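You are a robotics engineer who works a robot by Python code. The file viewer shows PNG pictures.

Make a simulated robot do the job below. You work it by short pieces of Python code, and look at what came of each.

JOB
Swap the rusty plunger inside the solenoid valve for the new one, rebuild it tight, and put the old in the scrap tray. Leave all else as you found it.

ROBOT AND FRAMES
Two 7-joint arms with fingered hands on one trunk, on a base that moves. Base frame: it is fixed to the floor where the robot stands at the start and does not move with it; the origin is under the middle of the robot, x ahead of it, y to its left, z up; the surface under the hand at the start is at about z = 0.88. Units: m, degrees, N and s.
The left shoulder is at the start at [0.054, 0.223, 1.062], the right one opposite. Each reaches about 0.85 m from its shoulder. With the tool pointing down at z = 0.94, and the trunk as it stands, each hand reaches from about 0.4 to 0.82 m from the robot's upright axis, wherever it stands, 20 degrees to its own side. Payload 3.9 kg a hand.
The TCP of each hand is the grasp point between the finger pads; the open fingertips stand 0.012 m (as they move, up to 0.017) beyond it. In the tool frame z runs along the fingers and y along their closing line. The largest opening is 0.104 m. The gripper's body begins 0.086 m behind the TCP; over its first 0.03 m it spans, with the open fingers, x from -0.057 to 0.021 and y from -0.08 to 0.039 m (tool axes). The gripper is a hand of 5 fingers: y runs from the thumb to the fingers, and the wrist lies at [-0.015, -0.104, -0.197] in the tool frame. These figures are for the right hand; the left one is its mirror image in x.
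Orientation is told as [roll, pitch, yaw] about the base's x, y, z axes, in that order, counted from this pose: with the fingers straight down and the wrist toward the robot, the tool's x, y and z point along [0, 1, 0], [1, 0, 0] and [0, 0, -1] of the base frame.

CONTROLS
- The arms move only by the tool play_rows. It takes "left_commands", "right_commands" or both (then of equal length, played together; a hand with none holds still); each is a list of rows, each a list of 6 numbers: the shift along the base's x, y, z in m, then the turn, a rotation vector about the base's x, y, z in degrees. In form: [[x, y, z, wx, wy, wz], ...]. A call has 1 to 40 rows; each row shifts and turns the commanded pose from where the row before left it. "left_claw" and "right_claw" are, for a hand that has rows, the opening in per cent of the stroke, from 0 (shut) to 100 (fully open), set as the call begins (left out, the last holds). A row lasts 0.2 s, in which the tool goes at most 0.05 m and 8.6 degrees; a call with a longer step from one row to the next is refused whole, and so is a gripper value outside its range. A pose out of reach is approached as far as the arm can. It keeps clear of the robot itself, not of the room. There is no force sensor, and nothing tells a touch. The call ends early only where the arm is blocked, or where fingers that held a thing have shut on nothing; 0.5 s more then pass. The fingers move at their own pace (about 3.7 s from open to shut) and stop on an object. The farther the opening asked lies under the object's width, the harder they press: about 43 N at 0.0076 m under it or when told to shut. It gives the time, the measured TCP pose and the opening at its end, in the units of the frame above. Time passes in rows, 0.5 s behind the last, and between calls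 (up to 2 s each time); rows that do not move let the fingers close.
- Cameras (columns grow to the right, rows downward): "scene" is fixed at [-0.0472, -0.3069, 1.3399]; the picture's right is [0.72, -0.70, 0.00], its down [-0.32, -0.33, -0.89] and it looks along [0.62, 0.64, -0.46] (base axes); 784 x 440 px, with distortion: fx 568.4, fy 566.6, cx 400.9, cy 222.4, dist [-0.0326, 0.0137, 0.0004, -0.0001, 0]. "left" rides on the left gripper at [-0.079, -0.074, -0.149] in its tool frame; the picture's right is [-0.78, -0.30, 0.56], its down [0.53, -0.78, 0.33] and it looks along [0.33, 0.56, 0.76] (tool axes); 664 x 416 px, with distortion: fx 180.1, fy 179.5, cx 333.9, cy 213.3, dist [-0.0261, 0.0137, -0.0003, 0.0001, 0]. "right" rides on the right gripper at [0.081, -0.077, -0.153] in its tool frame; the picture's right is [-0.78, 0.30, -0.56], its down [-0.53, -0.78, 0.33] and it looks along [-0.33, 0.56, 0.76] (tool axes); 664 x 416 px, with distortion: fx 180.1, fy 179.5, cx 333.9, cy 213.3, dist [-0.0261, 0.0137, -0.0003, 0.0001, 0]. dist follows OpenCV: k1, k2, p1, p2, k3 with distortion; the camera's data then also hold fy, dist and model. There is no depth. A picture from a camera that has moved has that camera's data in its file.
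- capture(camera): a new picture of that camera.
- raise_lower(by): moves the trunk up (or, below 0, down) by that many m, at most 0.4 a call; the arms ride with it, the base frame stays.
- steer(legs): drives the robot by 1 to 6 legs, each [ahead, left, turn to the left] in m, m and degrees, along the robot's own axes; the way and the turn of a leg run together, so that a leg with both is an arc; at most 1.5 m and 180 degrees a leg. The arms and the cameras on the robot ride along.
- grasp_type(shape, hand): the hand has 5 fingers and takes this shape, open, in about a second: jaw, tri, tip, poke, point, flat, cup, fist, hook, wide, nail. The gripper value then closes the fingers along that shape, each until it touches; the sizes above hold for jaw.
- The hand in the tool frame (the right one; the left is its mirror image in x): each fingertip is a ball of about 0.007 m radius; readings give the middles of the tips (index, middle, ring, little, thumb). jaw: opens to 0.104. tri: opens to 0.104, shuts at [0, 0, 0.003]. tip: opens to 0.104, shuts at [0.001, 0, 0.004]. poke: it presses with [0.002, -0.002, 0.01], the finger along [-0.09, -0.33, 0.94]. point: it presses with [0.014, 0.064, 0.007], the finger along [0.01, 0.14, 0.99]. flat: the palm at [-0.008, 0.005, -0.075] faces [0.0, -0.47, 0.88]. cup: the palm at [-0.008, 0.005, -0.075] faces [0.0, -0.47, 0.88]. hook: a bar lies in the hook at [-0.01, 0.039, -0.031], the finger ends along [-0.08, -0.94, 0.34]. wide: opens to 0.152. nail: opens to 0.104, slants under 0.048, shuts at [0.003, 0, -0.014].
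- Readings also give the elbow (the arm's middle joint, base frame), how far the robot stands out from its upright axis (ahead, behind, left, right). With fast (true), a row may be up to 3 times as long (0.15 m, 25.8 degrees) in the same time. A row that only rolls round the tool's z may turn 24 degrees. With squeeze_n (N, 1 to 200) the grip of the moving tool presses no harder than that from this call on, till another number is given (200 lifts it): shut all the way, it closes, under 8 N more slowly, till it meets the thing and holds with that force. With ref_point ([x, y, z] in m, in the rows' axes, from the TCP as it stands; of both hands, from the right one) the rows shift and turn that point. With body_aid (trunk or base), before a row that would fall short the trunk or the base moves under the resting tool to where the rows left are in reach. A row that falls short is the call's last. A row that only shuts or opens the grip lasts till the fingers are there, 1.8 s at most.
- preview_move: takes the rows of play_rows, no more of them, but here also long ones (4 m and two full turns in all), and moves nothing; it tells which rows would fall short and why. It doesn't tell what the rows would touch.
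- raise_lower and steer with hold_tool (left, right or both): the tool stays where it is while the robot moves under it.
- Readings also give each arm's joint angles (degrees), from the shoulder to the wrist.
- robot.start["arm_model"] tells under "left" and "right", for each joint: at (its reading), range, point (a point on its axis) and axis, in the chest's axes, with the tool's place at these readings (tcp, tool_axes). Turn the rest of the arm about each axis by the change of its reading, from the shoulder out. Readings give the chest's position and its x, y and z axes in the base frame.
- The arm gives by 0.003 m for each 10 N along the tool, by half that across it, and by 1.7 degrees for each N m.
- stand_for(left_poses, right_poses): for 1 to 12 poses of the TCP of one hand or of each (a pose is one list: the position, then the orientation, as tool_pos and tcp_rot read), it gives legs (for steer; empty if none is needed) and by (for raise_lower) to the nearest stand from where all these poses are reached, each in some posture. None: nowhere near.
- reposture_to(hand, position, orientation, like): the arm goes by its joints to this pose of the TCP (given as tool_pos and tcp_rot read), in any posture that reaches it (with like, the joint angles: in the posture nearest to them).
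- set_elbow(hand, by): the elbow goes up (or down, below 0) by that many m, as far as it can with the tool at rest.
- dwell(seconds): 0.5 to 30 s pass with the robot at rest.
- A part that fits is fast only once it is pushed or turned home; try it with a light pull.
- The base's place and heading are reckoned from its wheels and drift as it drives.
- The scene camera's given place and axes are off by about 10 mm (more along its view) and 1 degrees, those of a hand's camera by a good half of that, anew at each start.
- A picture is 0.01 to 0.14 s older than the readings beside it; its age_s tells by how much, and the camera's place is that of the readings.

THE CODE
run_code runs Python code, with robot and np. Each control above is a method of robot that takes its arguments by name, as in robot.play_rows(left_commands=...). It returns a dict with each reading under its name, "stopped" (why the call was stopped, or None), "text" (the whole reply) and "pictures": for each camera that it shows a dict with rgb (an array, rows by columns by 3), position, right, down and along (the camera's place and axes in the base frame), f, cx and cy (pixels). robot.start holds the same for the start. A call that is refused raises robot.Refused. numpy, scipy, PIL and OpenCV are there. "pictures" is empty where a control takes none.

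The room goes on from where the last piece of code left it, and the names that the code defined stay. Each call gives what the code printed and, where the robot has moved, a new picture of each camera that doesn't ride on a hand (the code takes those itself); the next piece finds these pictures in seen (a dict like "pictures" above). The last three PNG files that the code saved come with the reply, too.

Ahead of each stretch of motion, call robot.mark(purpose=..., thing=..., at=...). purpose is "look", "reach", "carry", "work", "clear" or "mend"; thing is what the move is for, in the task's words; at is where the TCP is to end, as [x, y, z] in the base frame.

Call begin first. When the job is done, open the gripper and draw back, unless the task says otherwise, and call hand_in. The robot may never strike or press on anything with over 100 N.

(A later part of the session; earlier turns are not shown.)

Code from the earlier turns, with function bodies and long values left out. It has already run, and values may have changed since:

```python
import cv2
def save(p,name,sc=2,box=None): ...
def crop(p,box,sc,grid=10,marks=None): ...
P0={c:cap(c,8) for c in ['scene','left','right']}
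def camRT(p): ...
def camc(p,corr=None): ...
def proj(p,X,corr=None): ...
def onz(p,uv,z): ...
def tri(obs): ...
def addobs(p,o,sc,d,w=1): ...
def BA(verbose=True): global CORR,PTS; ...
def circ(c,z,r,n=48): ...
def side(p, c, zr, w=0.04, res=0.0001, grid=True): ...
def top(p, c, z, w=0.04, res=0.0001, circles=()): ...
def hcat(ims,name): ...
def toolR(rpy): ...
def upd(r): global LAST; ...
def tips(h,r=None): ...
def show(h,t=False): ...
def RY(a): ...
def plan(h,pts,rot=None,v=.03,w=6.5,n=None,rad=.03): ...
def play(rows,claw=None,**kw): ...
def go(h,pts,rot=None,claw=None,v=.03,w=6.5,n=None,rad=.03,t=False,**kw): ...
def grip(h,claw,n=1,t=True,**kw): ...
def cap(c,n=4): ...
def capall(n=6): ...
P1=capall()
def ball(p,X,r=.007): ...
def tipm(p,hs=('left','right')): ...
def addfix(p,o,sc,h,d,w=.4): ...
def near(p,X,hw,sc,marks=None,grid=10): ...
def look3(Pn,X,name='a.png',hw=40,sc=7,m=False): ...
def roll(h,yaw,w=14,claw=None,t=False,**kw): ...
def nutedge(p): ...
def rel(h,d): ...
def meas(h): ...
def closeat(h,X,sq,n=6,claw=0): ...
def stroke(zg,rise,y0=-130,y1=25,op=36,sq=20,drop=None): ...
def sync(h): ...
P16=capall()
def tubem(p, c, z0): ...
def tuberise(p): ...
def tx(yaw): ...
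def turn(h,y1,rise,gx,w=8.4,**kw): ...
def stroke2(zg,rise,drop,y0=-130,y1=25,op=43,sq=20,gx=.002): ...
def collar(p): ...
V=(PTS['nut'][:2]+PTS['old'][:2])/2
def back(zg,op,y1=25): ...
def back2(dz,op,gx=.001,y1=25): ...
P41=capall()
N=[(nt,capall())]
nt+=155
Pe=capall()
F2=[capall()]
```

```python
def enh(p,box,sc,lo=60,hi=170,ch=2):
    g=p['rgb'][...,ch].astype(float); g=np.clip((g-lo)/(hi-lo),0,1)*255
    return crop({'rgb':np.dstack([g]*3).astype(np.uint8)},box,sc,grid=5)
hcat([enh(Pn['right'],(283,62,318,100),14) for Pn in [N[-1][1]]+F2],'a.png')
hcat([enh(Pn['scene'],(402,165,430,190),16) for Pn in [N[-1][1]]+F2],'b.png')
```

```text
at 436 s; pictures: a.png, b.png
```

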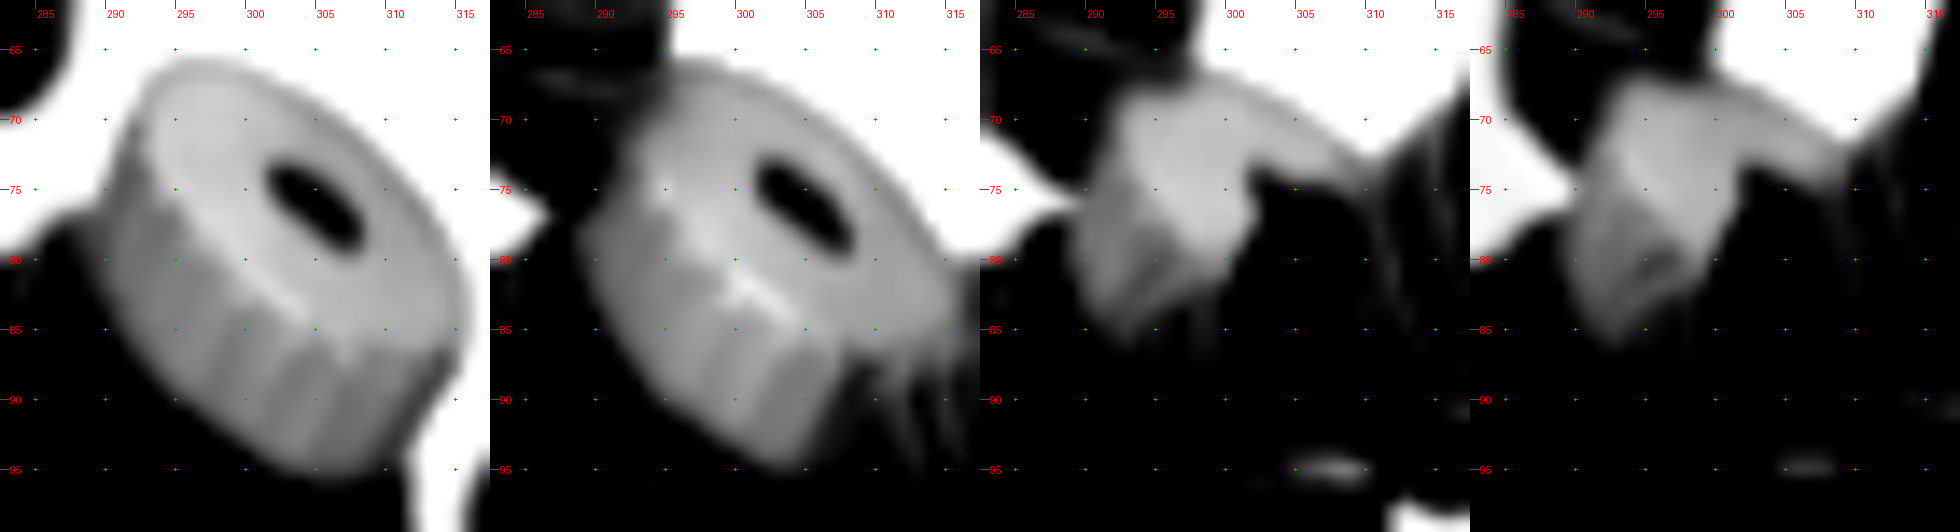

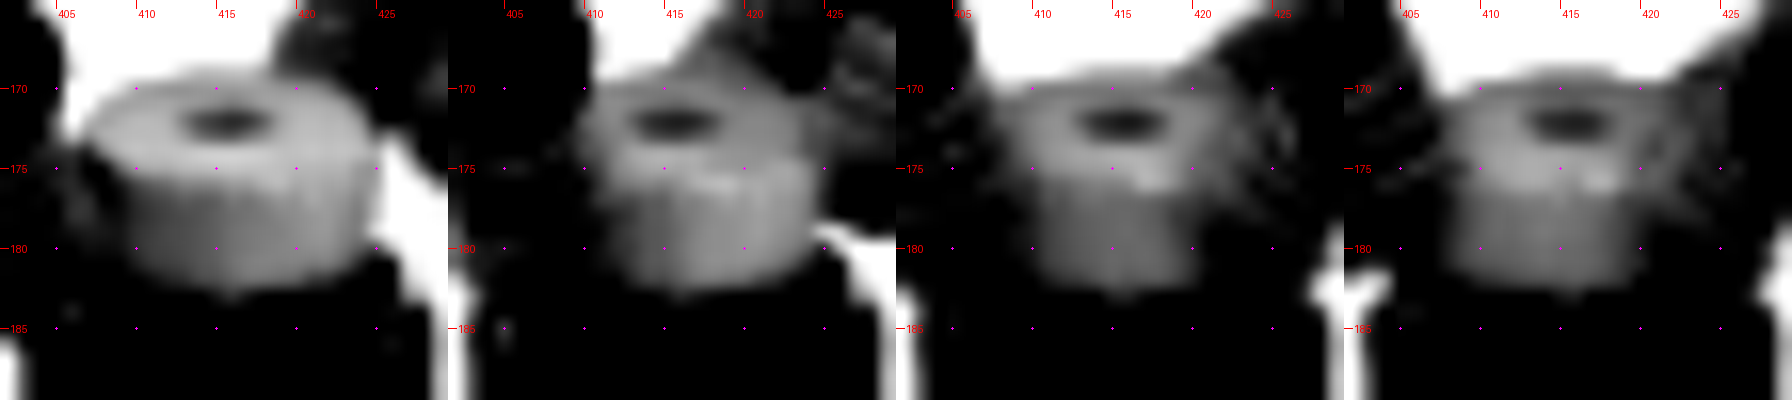

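```python
turn('left',-53,0,.001,w=3.5); F2.append(capall())
hcat([side(Pn[c],V,(.975,1.025),.022) for Pn in F2[2:] for c in ('scene','right')],'c.png')
hcat([near(Pn['left'],[*V,1.0],35,7) for Pn in F2[1:]],'a.png')
hcat([enh(Pn['scene'],(402,165,430,190),16,40,150) for Pn in F2[1:]+[P1]],'b.png')
```

```text
t 437.5 left pos [0.5023, 0.2409, 1.0046] rot [-0.3, -0.1, -52.8] open 0.0137 | err mm [-0.4 -2.4 -0.4] deg [-0.3  0.2  0.2] stop None
   tips [[-0.0104, 0.0121, 0.0029], [0.0106, 0.0152, 0.0041], [0.0248, -0.004, -0.066], [0.0372, -0.0051, -0.0695], [-0.0018, -0.0163, 0.0016]] 
   q [-38.5, 120.8, 59.1, 100.4, 123.4, -58.0, -19.7] elbow [0.194, 0.4949, 1.1767] chest [0.0159, 0.002, 1.0674]
left origin (np.int64(300), np.int64(205)) sc 7
left origin (np.int64(299), np.int64(205)) sc 7
left origin (np.int64(300), np.int64(206)) sc 7
at 438 s; pictures: scene, c.png, a.png, b.png
```

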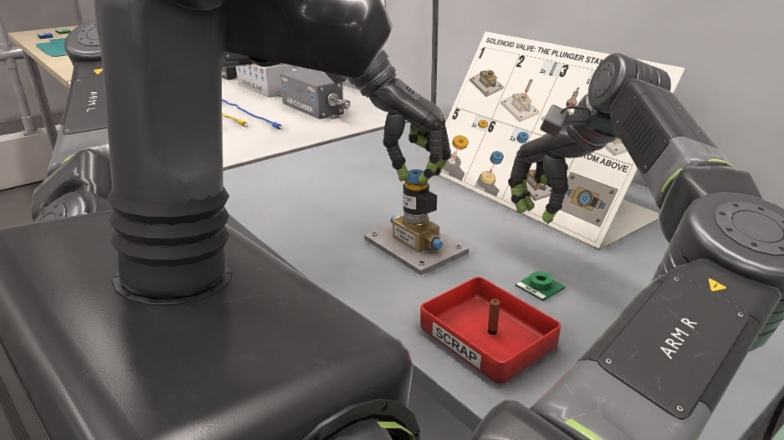

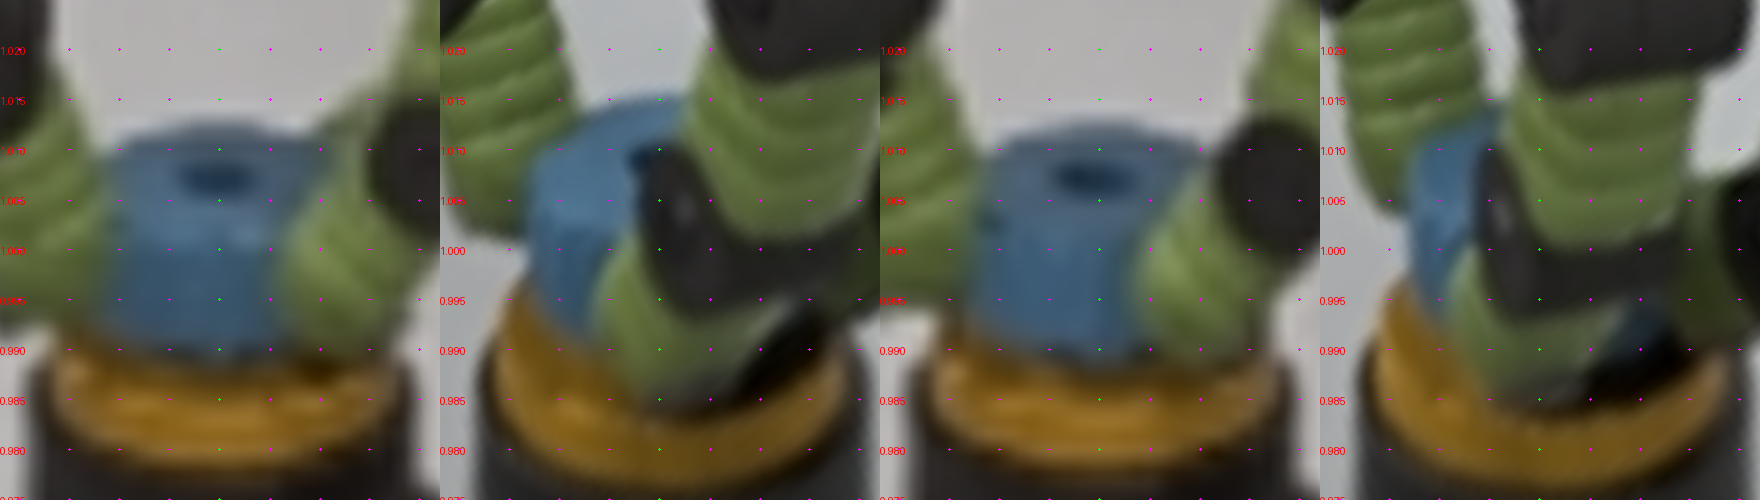

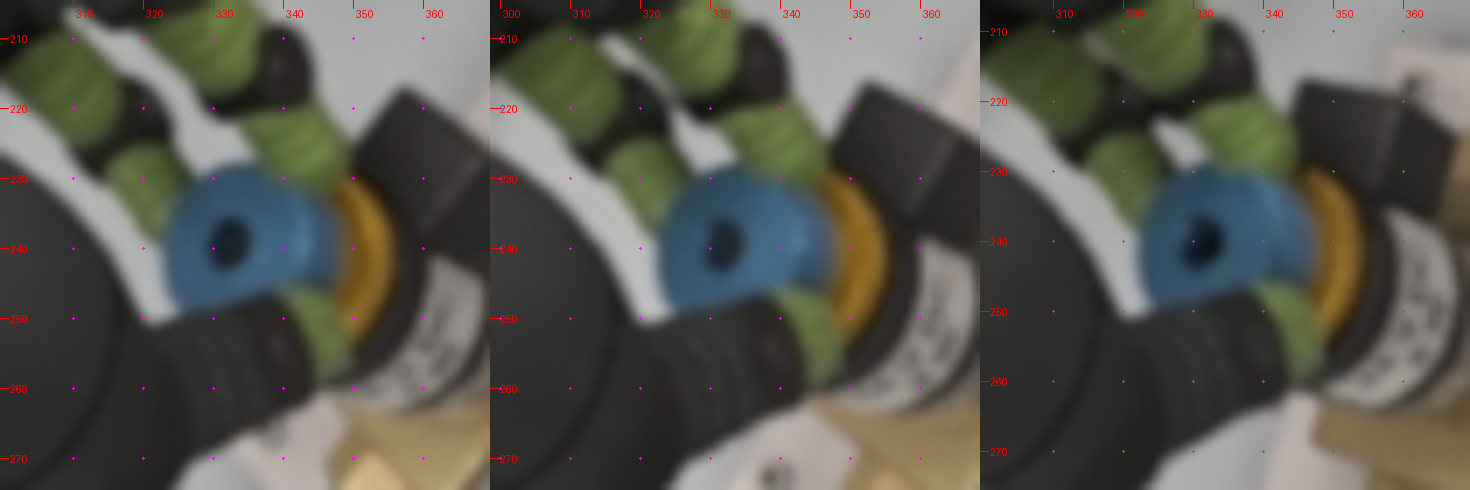

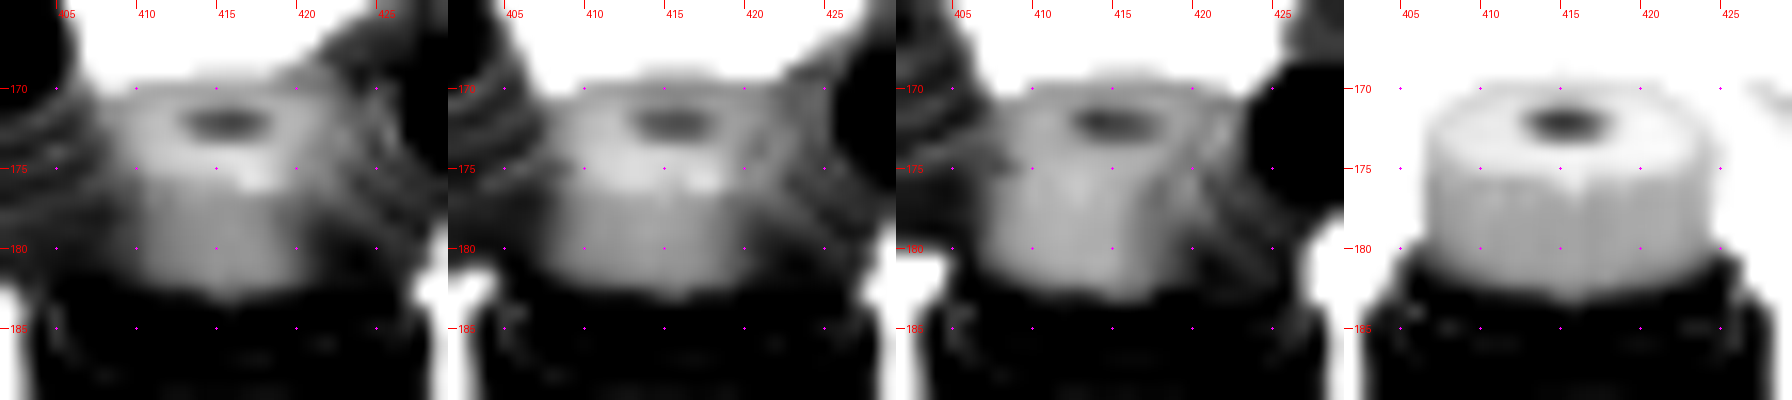

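```python
def topedge(p):
    g=p['rgb'][...,0].astype(float); bg=np.median(g[165:167,413:418]); fg=np.median(g[170:171,412:419])
    a=(bg-g[166:171,411:420])/(bg-fg); return bg,fg,a.sum(0)
for nm,Pn in [('start',P1),('1070 open',N[-1][1]),('1070',F2[0]),('1098',F2[1]),('1108',F2[2]),('1123',F2[3])]:
    bg,fg,a=topedge(Pn['scene']); print(nm,bg,fg,a.round(2),a[2:7].mean().round(3))
hcat([crop(Pn['scene'],(406,165,426,187),16,grid=0).resize((320,352)) for Pn in [P1,N[-1][1]]+F2],'a.png')
for nm,Pn in [('start',P1),('1070 open',N[-1][1]),('1098',F2[1]),('1108',F2[2]),('1123',F2[3])]:
    print(nm); print(Pn['scene']['rgb'][167:171,409:423,0])
```

```text
start 182.0 90.0 [1.12 1.34 1.53 1.71 1.76 1.77 1.76 1.65 1.33] 1.707
1070 open 180.0 84.0 [1.1  1.36 1.59 1.73 1.73 1.72 1.7  2.16 3.78] 1.694
1070 180.5 74.0 [2.03 1.22 1.48 1.64 1.9  2.54 3.23 3.75 3.98] 2.159
1098 179.0 79.0 [1.1  1.32 1.5  1.65 1.67 1.69 1.66 1.63 1.85] 1.634
1108 180.0 74.0 [1.08 1.26 1.46 1.66 1.71 1.67 1.67 1.57 1.25] 1.634
1123 179.0 78.0 [1.08 1.28 1.37 1.59 1.66 1.7  1.68 1.58 1.24] 1.602
start
[[182 182 182 182 181 181 181 181 181 181 180 179 179 178]
 [183 182 181 179 177 176 176 176 176 176 178 178 179 179]
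 [178 174 163 149 136 124 120 120 121 129 152 163 172 174]
 [133 108  98  95  93  90  89  89  90  92  98 100 105 124]]
1070 open
[[180 180 180 180 180 180 180 180 181 175 123 100 103 100]
 [180 181 179 177 176 175 175 176 174 150  98  89  92  91]
 [176 172 161 145 128 116 115 116 116 103  81  78  79  78]
 [130 104  94  87  83  83  84  83  85  85  82  83  86  82]]
1098
[[180 179 179 179 179 180 180 179 180 180 181 178 161 114]
 [181 180 178 178 177 176 176 176 176 177 171 145 117  87]
 [178 174 161 145 130 117 114 113 114 118 105  94  96  92]
 [129  99  88  83  80  78  78  79  80  78  73  72  73  75]]
1108
[[178 179 179 179 180 179 180 181 181 180 179 178 179 179]
 [180 180 179 178 177 177 177 178 177 178 179 180 182 178]
 [178 174 162 146 130 115 111 111 111 122 150 164 173 141]
 [134  98  87  83  78  73  72  73  74  75  81  84  86  80]]
1123
[[179 179 179 179 180 179 180 179 180 180 179 178 178 178]
 [180 180 179 177 178 176 176 177 177 177 179 180 180 180]
 [178 174 161 147 135 120 114 112 113 123 151 164 176 178]
 [137 100  87  84  84  79  78  76  76  77  83  87 105 120]]
at 438 s; pictures: a.png
```

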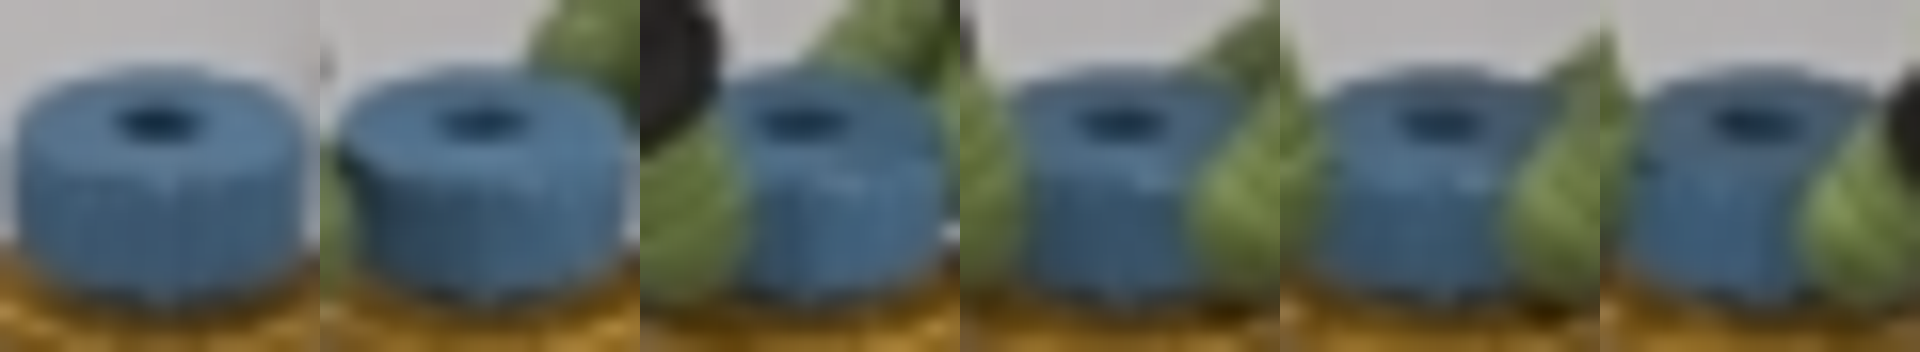

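```python
def lin(x): return (x/255.)**2.2
def topedge(p):
    g=lin(p['rgb'][...,0].astype(float)); bg=np.median(g[165:167,413:418]); fg=np.median(g[170:171,412:419])
    return ((bg-g[168:171,409:418])/(bg-fg)).sum(0)
for nm,Pn in [('start',P1),('1070 open',N[-1][1]),('1098',F2[1]),('1108',F2[2]),('1123',F2[3])]:
    a=topedge(Pn['scene']); print(nm,a.round(2),a.mean().round(3))
# right camera: register on the valve body, then look at the far rim
ref=N[-1][1]['right']['rgb'].astype(np.float32).mean(2)
for nm,Pn in [('1070 open',N[-1][1]),('1070',F2[0]),('1098',F2[1]),('1108',F2[2]),('1123',F2[3])]:
    g=Pn['right']['rgb'].astype(np.float32); W=np.eye(2,3,dtype=np.float32)
    _,W=cv2.findTransformECC(ref[100:190,215:320],g.mean(2)[100:190,215:320],W,cv2.MOTION_TRANSLATION)
    r=lin(cv2.warpAffine(g[...,0],W,(664,416),flags=cv2.INTER_CUBIC+cv2.WARP_INVERSE_MAP).clip(0,255))
    out=[]
    for u in range(302,308):
        col=r[63:73,u]; bg=col[:2].mean(); fg=r[72,300]; a=np.clip((bg-col)/(bg-fg),None,1); out.append(a.sum())
    print(nm,W[:,2].round(2),np.round(out,2),np.mean(out).round(3))
```

```text
start [0.68 0.99 1.23 1.46 1.66 1.81 1.86 1.86 1.84] 1.488
1070 open [0.69 0.96 1.22 1.49 1.71 1.84 1.84 1.83 1.84] 1.493
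1098 [0.6  0.93 1.21 1.44 1.63 1.78 1.8  1.81 1.79] 1.443
1108 [0.58 0.94 1.18 1.41 1.62 1.78 1.81 1.8  1.8 ] 1.437
1123 [0.53 0.92 1.2  1.41 1.53 1.74 1.79 1.81 1.8 ] 1.414
1070 open [ 0. -0.] [5.87 5.42 4.98 4.49 3.81 3.06] 4.607
1070 [0.03 0.04] [5.81 5.38 4.94 4.29 3.66 2.91] 4.498
1098 [-0.01  0.23] [5.72 5.3  4.8  4.34 3.61 2.89] 4.443
1108 [0.09 0.15] [5.65 5.3  4.71 4.14 3.49 2.79] 4.346
1123 [-0.01  0.12] [-3.59 -0.95  2.83  4.28  5.05  5.97] 2.265
at 438 s; pictures: none, as the robot has not moved
```

```python
turn('left',-76,-.0001,.001,w=4); F2.append(capall())
print(topedge(F2[-1]['scene']).round(2),topedge(F2[-1]['scene']).mean())
hcat([side(Pn[c],V,(.975,1.025),.022) for Pn in F2[-2:] for c in ('scene','right')],'c.png')
hcat([near(Pn['left'],[*V,1.0],35,7) for Pn in F2[-3:]],'a.png')
```

```text
t 439.6 left pos [0.4998, 0.242, 1.0045] rot [-0.4, 0.0, -75.5] open 0.0139 | err mm [-2.7 -1.6 -0.4] deg [-0.1  0.4  0.5] stop None
   tips [[-0.0087, 0.0119, 0.0025], [0.009, 0.0157, 0.0032], [0.0248, -0.004, -0.066], [0.0372, -0.0051, -0.0695], [-0.0018, -0.0163, 0.0016]] 
   q [-46.1, 124.1, 65.3, 90.3, 136.0, -69.3, -48.3] elbow [0.2212, 0.4842, 1.1689] chest [0.0155, 0.0021, 1.0679]
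[0.46 0.88 1.16 1.41 1.56 1.71 1.78 1.8  1.75] 1.3911247589976607
left origin (np.int64(299), np.int64(205)) sc 7
left origin (np.int64(300), np.int64(206)) sc 7
left origin (np.int64(298), np.int64(207)) sc 7
at 440 s; pictures: scene, c.png, a.png
```

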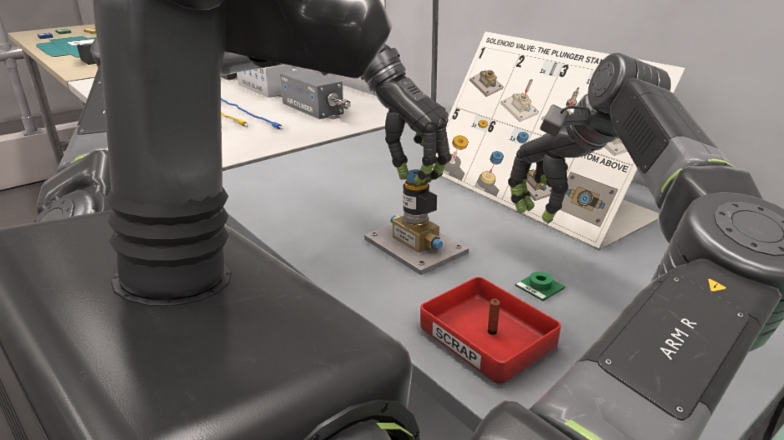

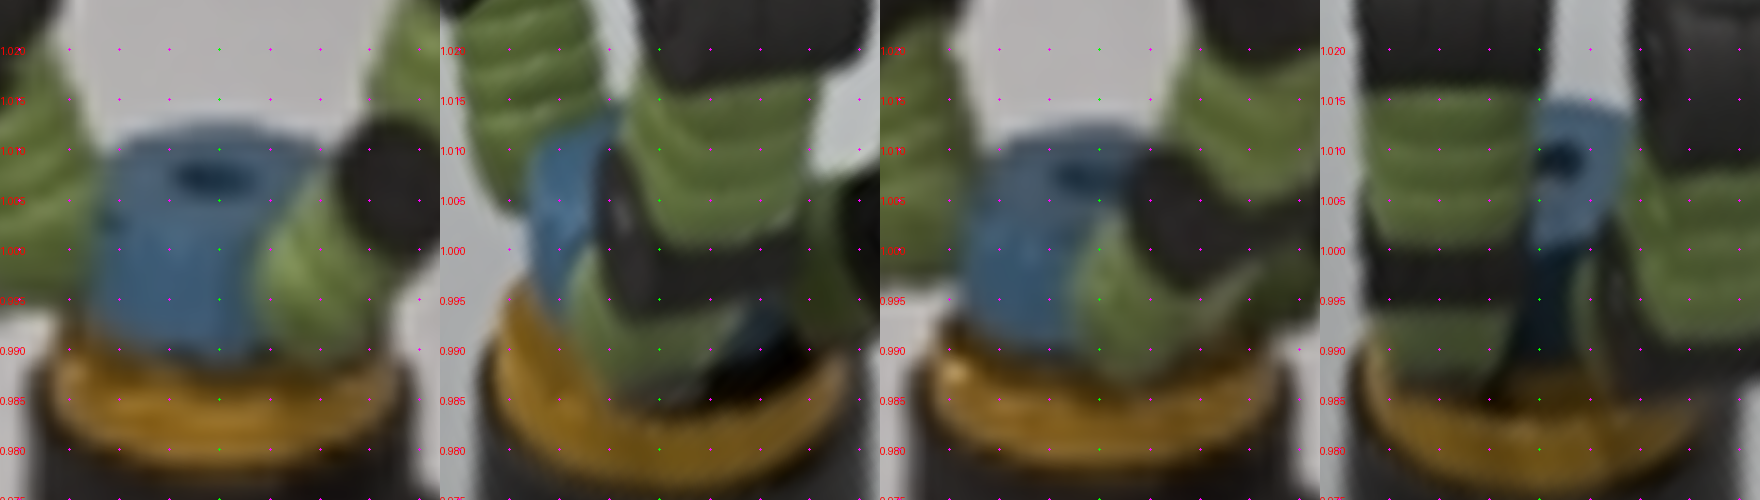

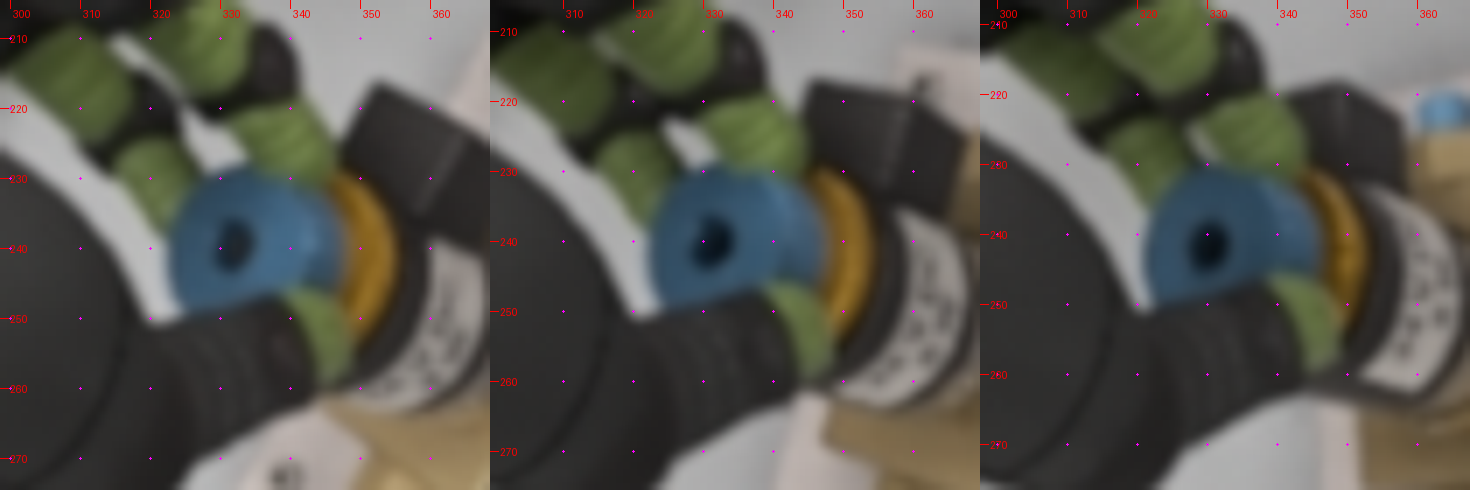

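```python
END=np.array([.47,.42,1.08])
robot.mark(purpose='clear',thing='rebuilt solenoid valve',at=list(END))
grip('left',45)
P60=capall(12)
print('open',topedge(P60['scene']).round(2),topedge(P60['scene']).mean(), 'start',topedge(P1['scene']).mean(),topedge(P0['scene']).mean())
hcat([side(Pn['scene'],V,(.91,1.02),.035) for Pn in (P60,P1)],'c.png')
hcat([enh(Pn['scene'],(402,165,430,190),16,40,150) for Pn in [P60,P1]],'b.png')
```

```text
t 441.3 left pos [0.5031, 0.2422, 1.0057] rot [-0.1, -0.1, -75.6] open 0.0465 | err mm [ 0.6 -1.4  0.8] deg [-0.1  0.1  0.4] stop None
   tips [[-0.0086, 0.0314, 0.0037], [0.0082, 0.0304, 0.0044], [0.0251, -0.0073, -0.0552], [0.0374, -0.0083, -0.0624], [0.0002, -0.0322, 0.0025]] 
   q [-46.1, 124.3, 65.4, 89.9, 135.9, -69.5, -48.6] elbow [0.2212, 0.4842, 1.1689] chest [0.0172, 0.0008, 1.067]
open [0.57 0.93 1.16 1.4  1.56 1.74 1.8  1.8  1.8 ] 1.4165001217555524 start 1.4879634632942258 1.7742889695912323
at 441 s; pictures: scene, c.png, b.png
```

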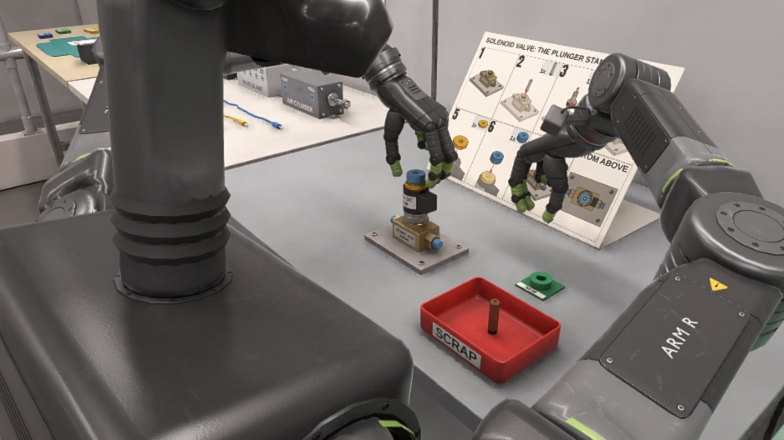

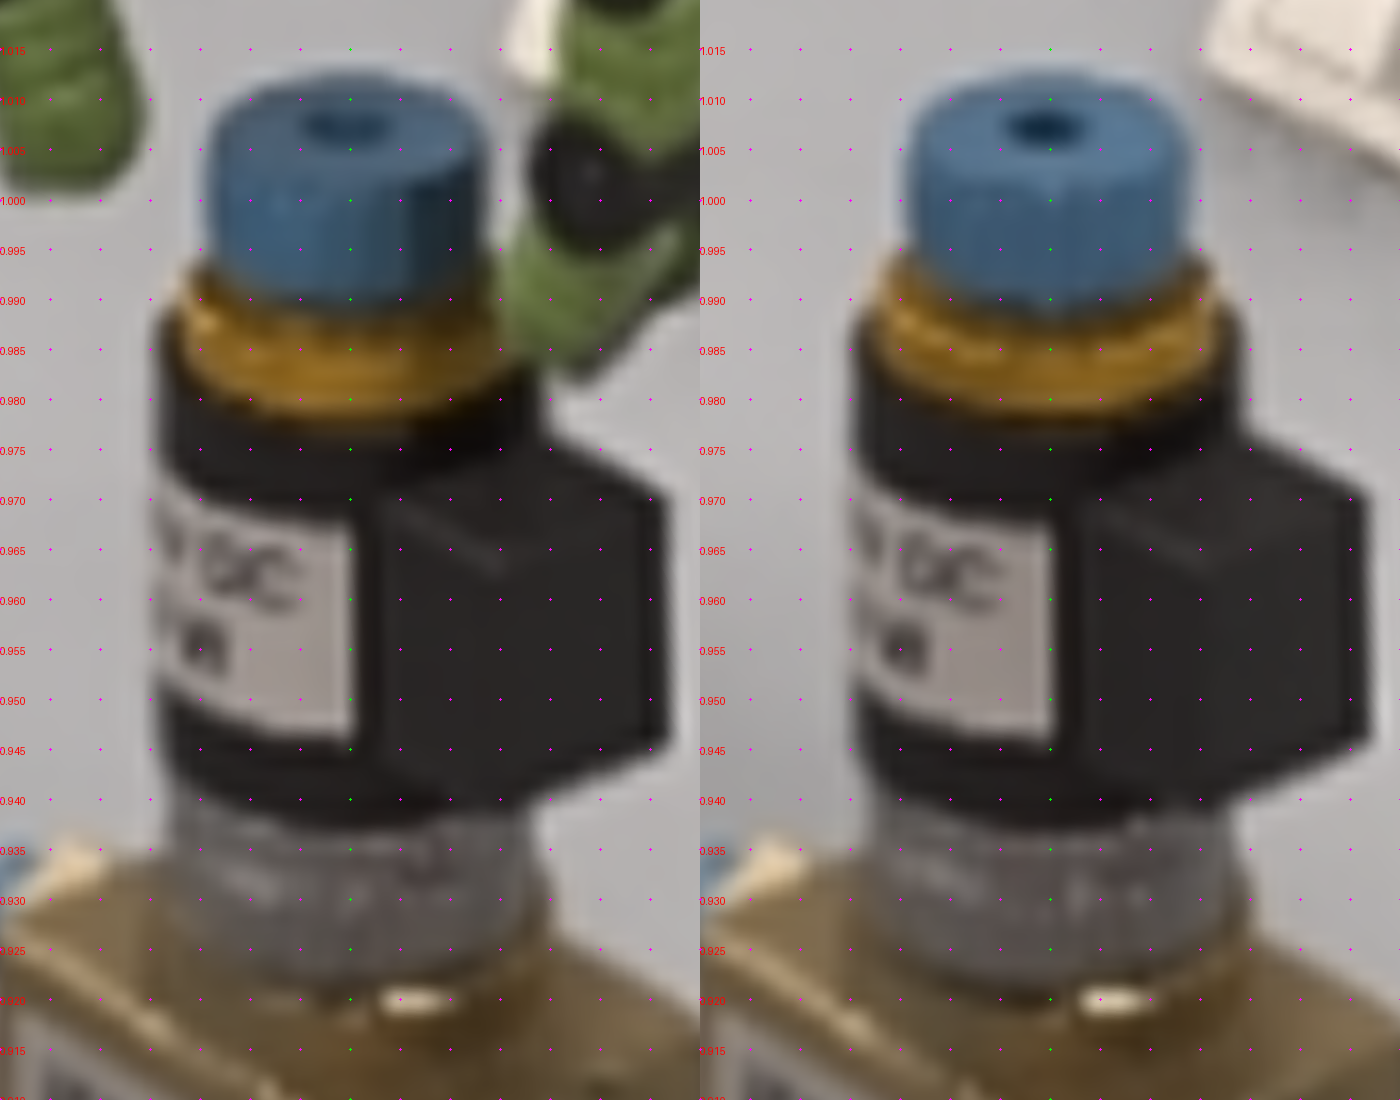

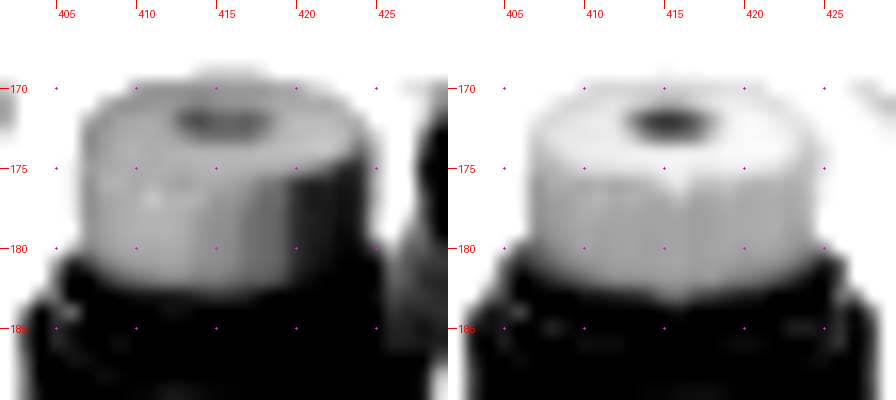

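```python
sync('left'); p=meas('left'); END=np.array([.42,.42,1.10])
robot.mark(purpose='clear',thing='rebuilt solenoid valve',at=list(END))
go('left',[[p[0],p[1],1.08],END],rot=0,claw=100,v=.025,rad=.035,t=True)
P61=capall(12)
print(topedge(P61['scene']).round(2),topedge(P61['scene']).mean(),nutedge(P61['scene']));print(topedge(P0['scene']).round(2),topedge(P0['scene']).mean(),nutedge(P0['scene']))
def shift(a,b,box,ch):
    A=a['rgb'][...,ch].astype(np.float32); B=b['rgb'][...,ch].astype(np.float32); x0,y0,x1,y1=box
    gy,gx=np.gradient((A+B)/2); s=np.s_[y0:y1,x0:x1]
    M=np.c_[gx[s].ravel(),gy[s].ravel(),A[s].ravel(),np.ones(A[s].size)]
    return -np.linalg.lstsq(M,(B-A)[s].ravel(),rcond=None)[0][:2]
for nm,box in [('nut',(405,167,426,182)),('washer/coil',(401,184,437,214)),('collar',(403,216,428,224)),('body',(390,226,445,255))]:
    print(nm,[shift(P0['scene'],P61['scene'],box,ch).round(3) for ch in range(3)])
print('tube bare',[shift(P16['scene'],P41['scene'],(403,172,428,212),ch).round(3) for ch in range(3)])
hcat([side(Pn['scene'],V,(.91,1.02),.035) for Pn in (P61,P0)],'c.png')
save(P61['right'],'b.png')
```

```text
t 444.5 left pos [0.4191, 0.4201, 1.0996] rot [-0.1, 0.1, -0.1] open 0.0982 | err mm [-0.9  0.1 -0.4] deg [-0.1  0.1 -0.1] stop None
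   tips [[-0.0092, 0.0591, 0.0033], [0.0079, 0.0595, 0.0035], [0.0251, -0.0073, -0.0552], [0.0374, -0.0083, -0.0624], [-0.0001, -0.0596, 0.0023]] 
   q [-6.2, 100.4, 53.1, 106.6, 96.3, -88.9, 24.9] elbow [0.0865, 0.5426, 1.1312] chest [0.0168, 0.002, 1.0673]
[0.99 1.24 1.4  1.69 2.02 2.11 2.19 2.17 2.18] 1.7759086489575016 0.44438797484594944
[0.93 1.19 1.38 1.67 2.02 2.17 2.19 2.21 2.21] 1.7742889695912323 0.3412449005942108
nut [array([-0.034,  0.032]), array([0.036, 0.016]), array([ 0.114, -0.003])]
washer/coil [array([0.159, 0.042]), array([0.161, 0.024]), array([ 0.165, -0.001])]
collar [array([ 0.382, -0.046]), array([ 0.327, -0.031]), array([ 0.143, -0.085])]
body [array([0.081, 0.002]), array([0.09 , 0.011]), array([0.075, 0.002])]
tube bare [array([-0.053, -0.017]), array([-0.004, -0.013]), array([-0.009, -0.015])]
at 445 s; pictures: scene, c.png, b.png
```

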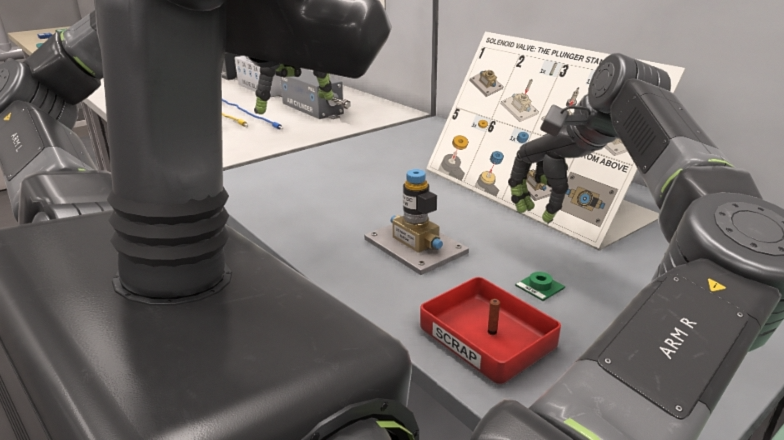

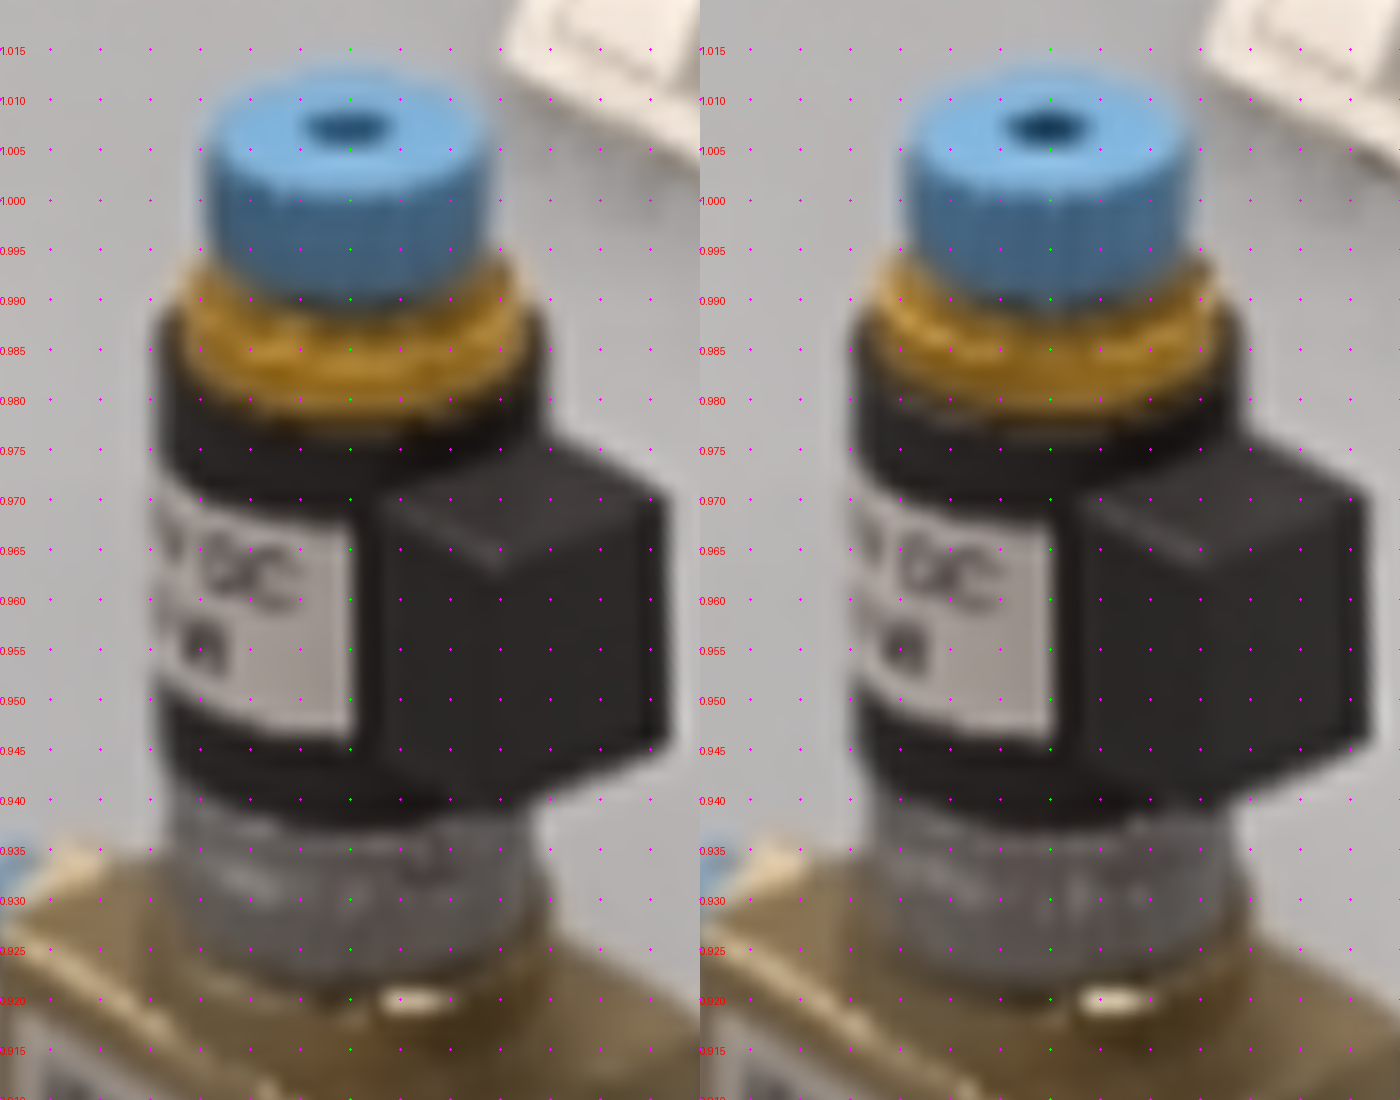

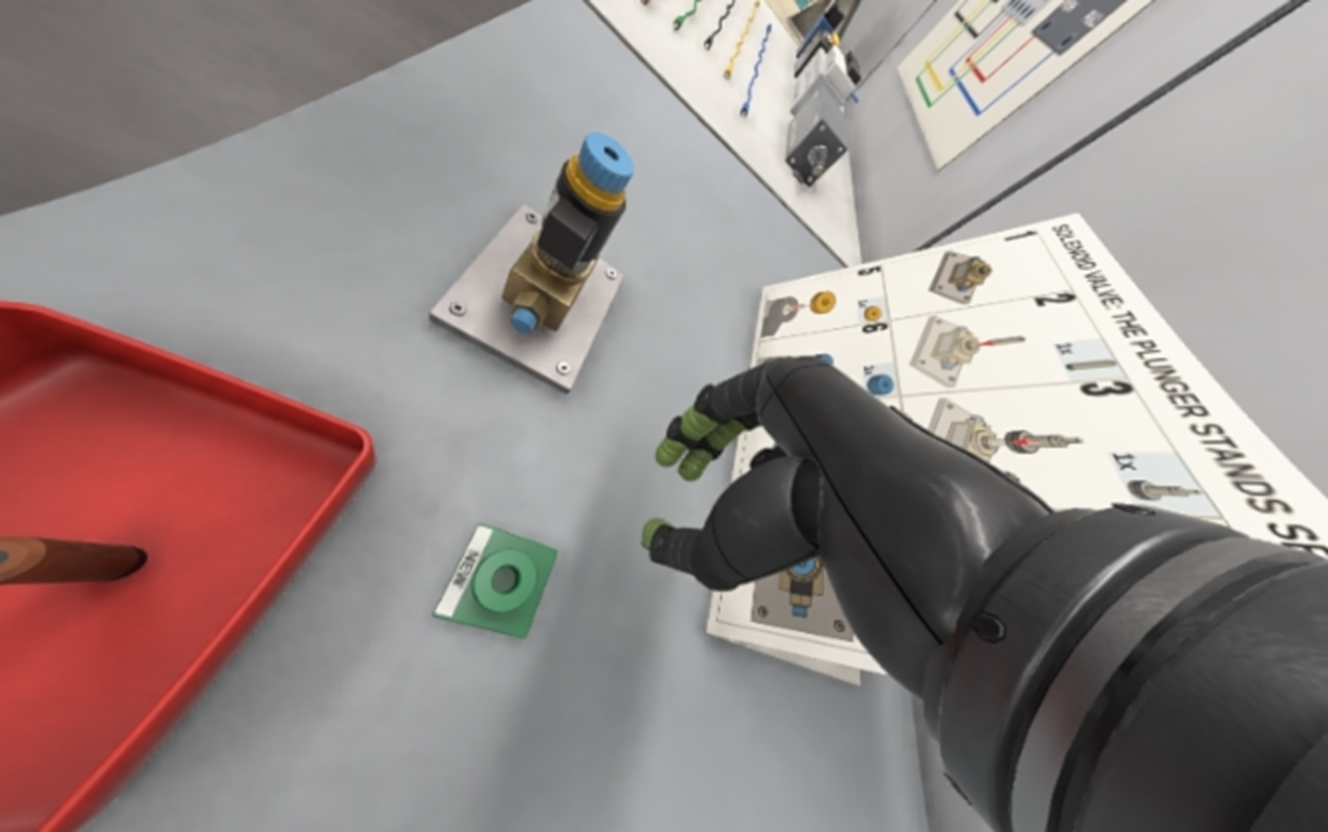

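```python
sync('right'); E=np.array([.50,-.03,1.08])
rows=plan('right',[E],rot=45,v=.02)
t=robot.preview_move(right_commands=rows.tolist())['text']; print(t[:100])
if t.startswith('every row'):
    robot.mark(purpose='clear',thing='rebuilt solenoid valve',at=list(E))
    play({'right':rows},{'right':100}); show('right')
P62=capall(); save(P62['scene'],'a.png'); save(P62['left'],'b.png')
```

```text
every row is in reach
right fingertips at the last pose, as now bent (base frame): [[0.509, -0.01, 1
t 447.3 right pos [0.4986, -0.0305, 1.0799] rot [0.1, 0.1, 44.9] open 0.0963 | err mm [-1.4 -0.5 -0.1] deg [ 0.   0.1 -0.1] stop None
at 448 s; pictures: scene, a.png, b.png
```

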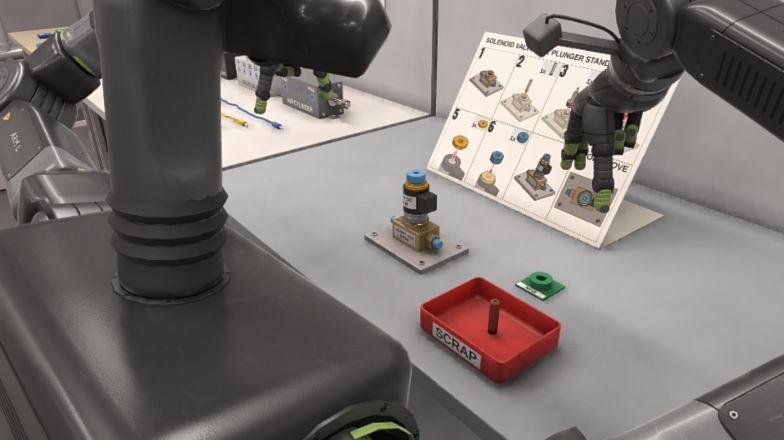

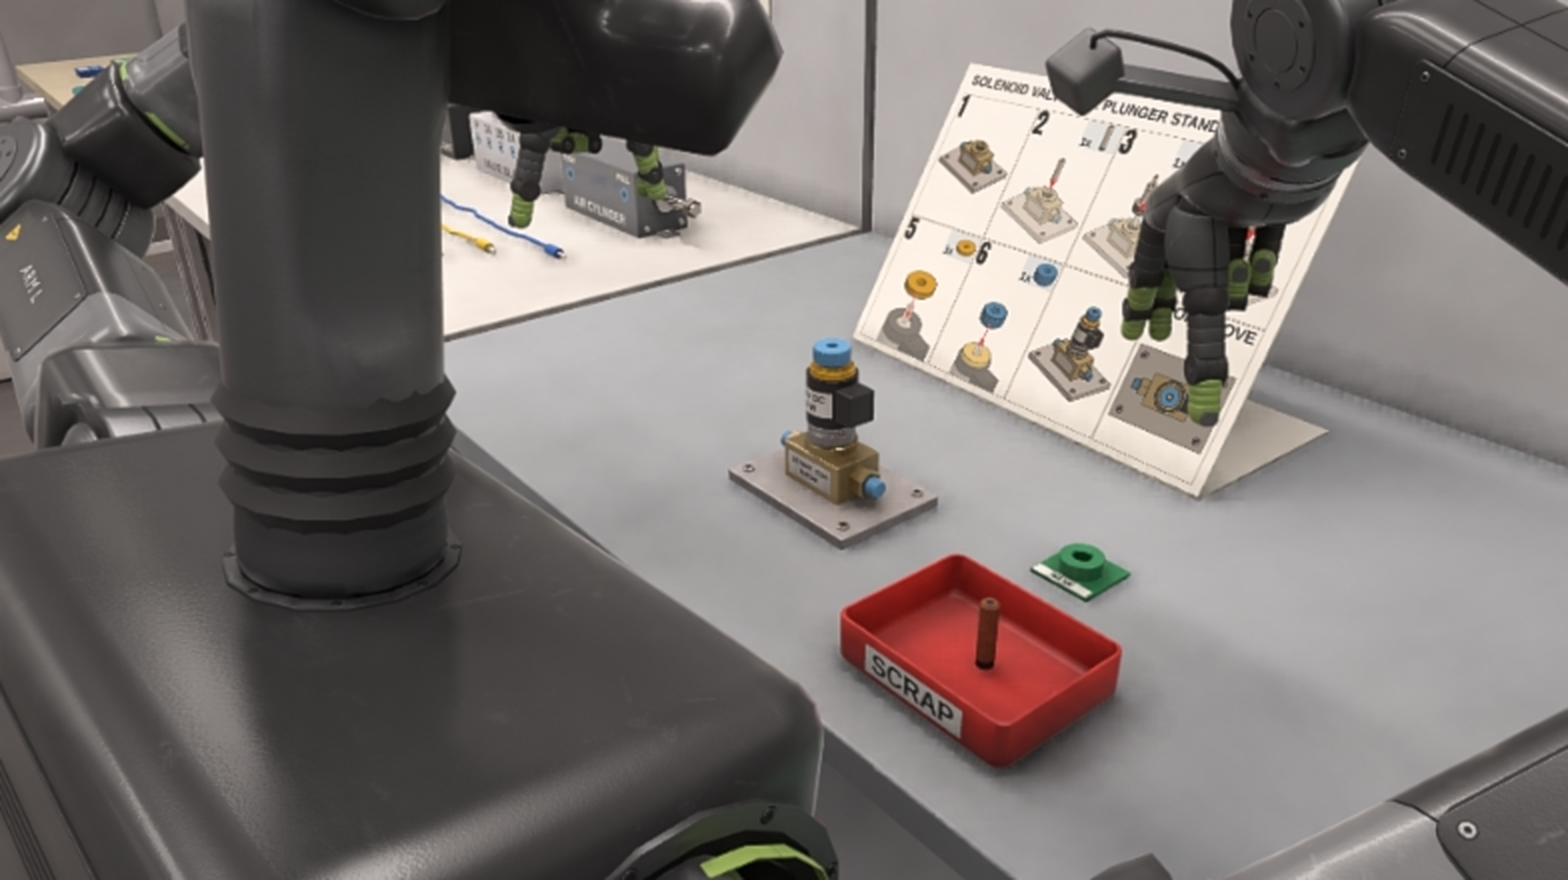

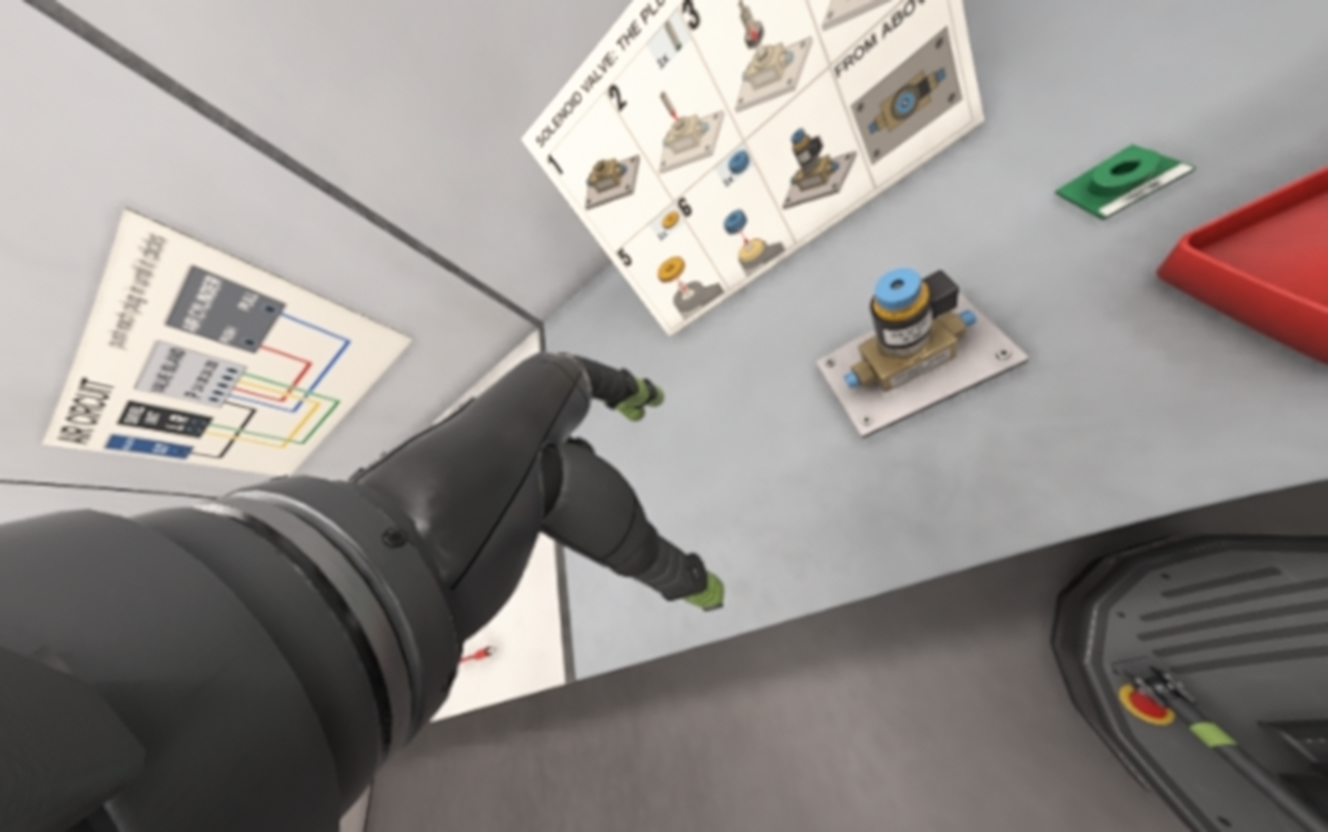

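Request:
hand_in()

```text
Handed in.
```

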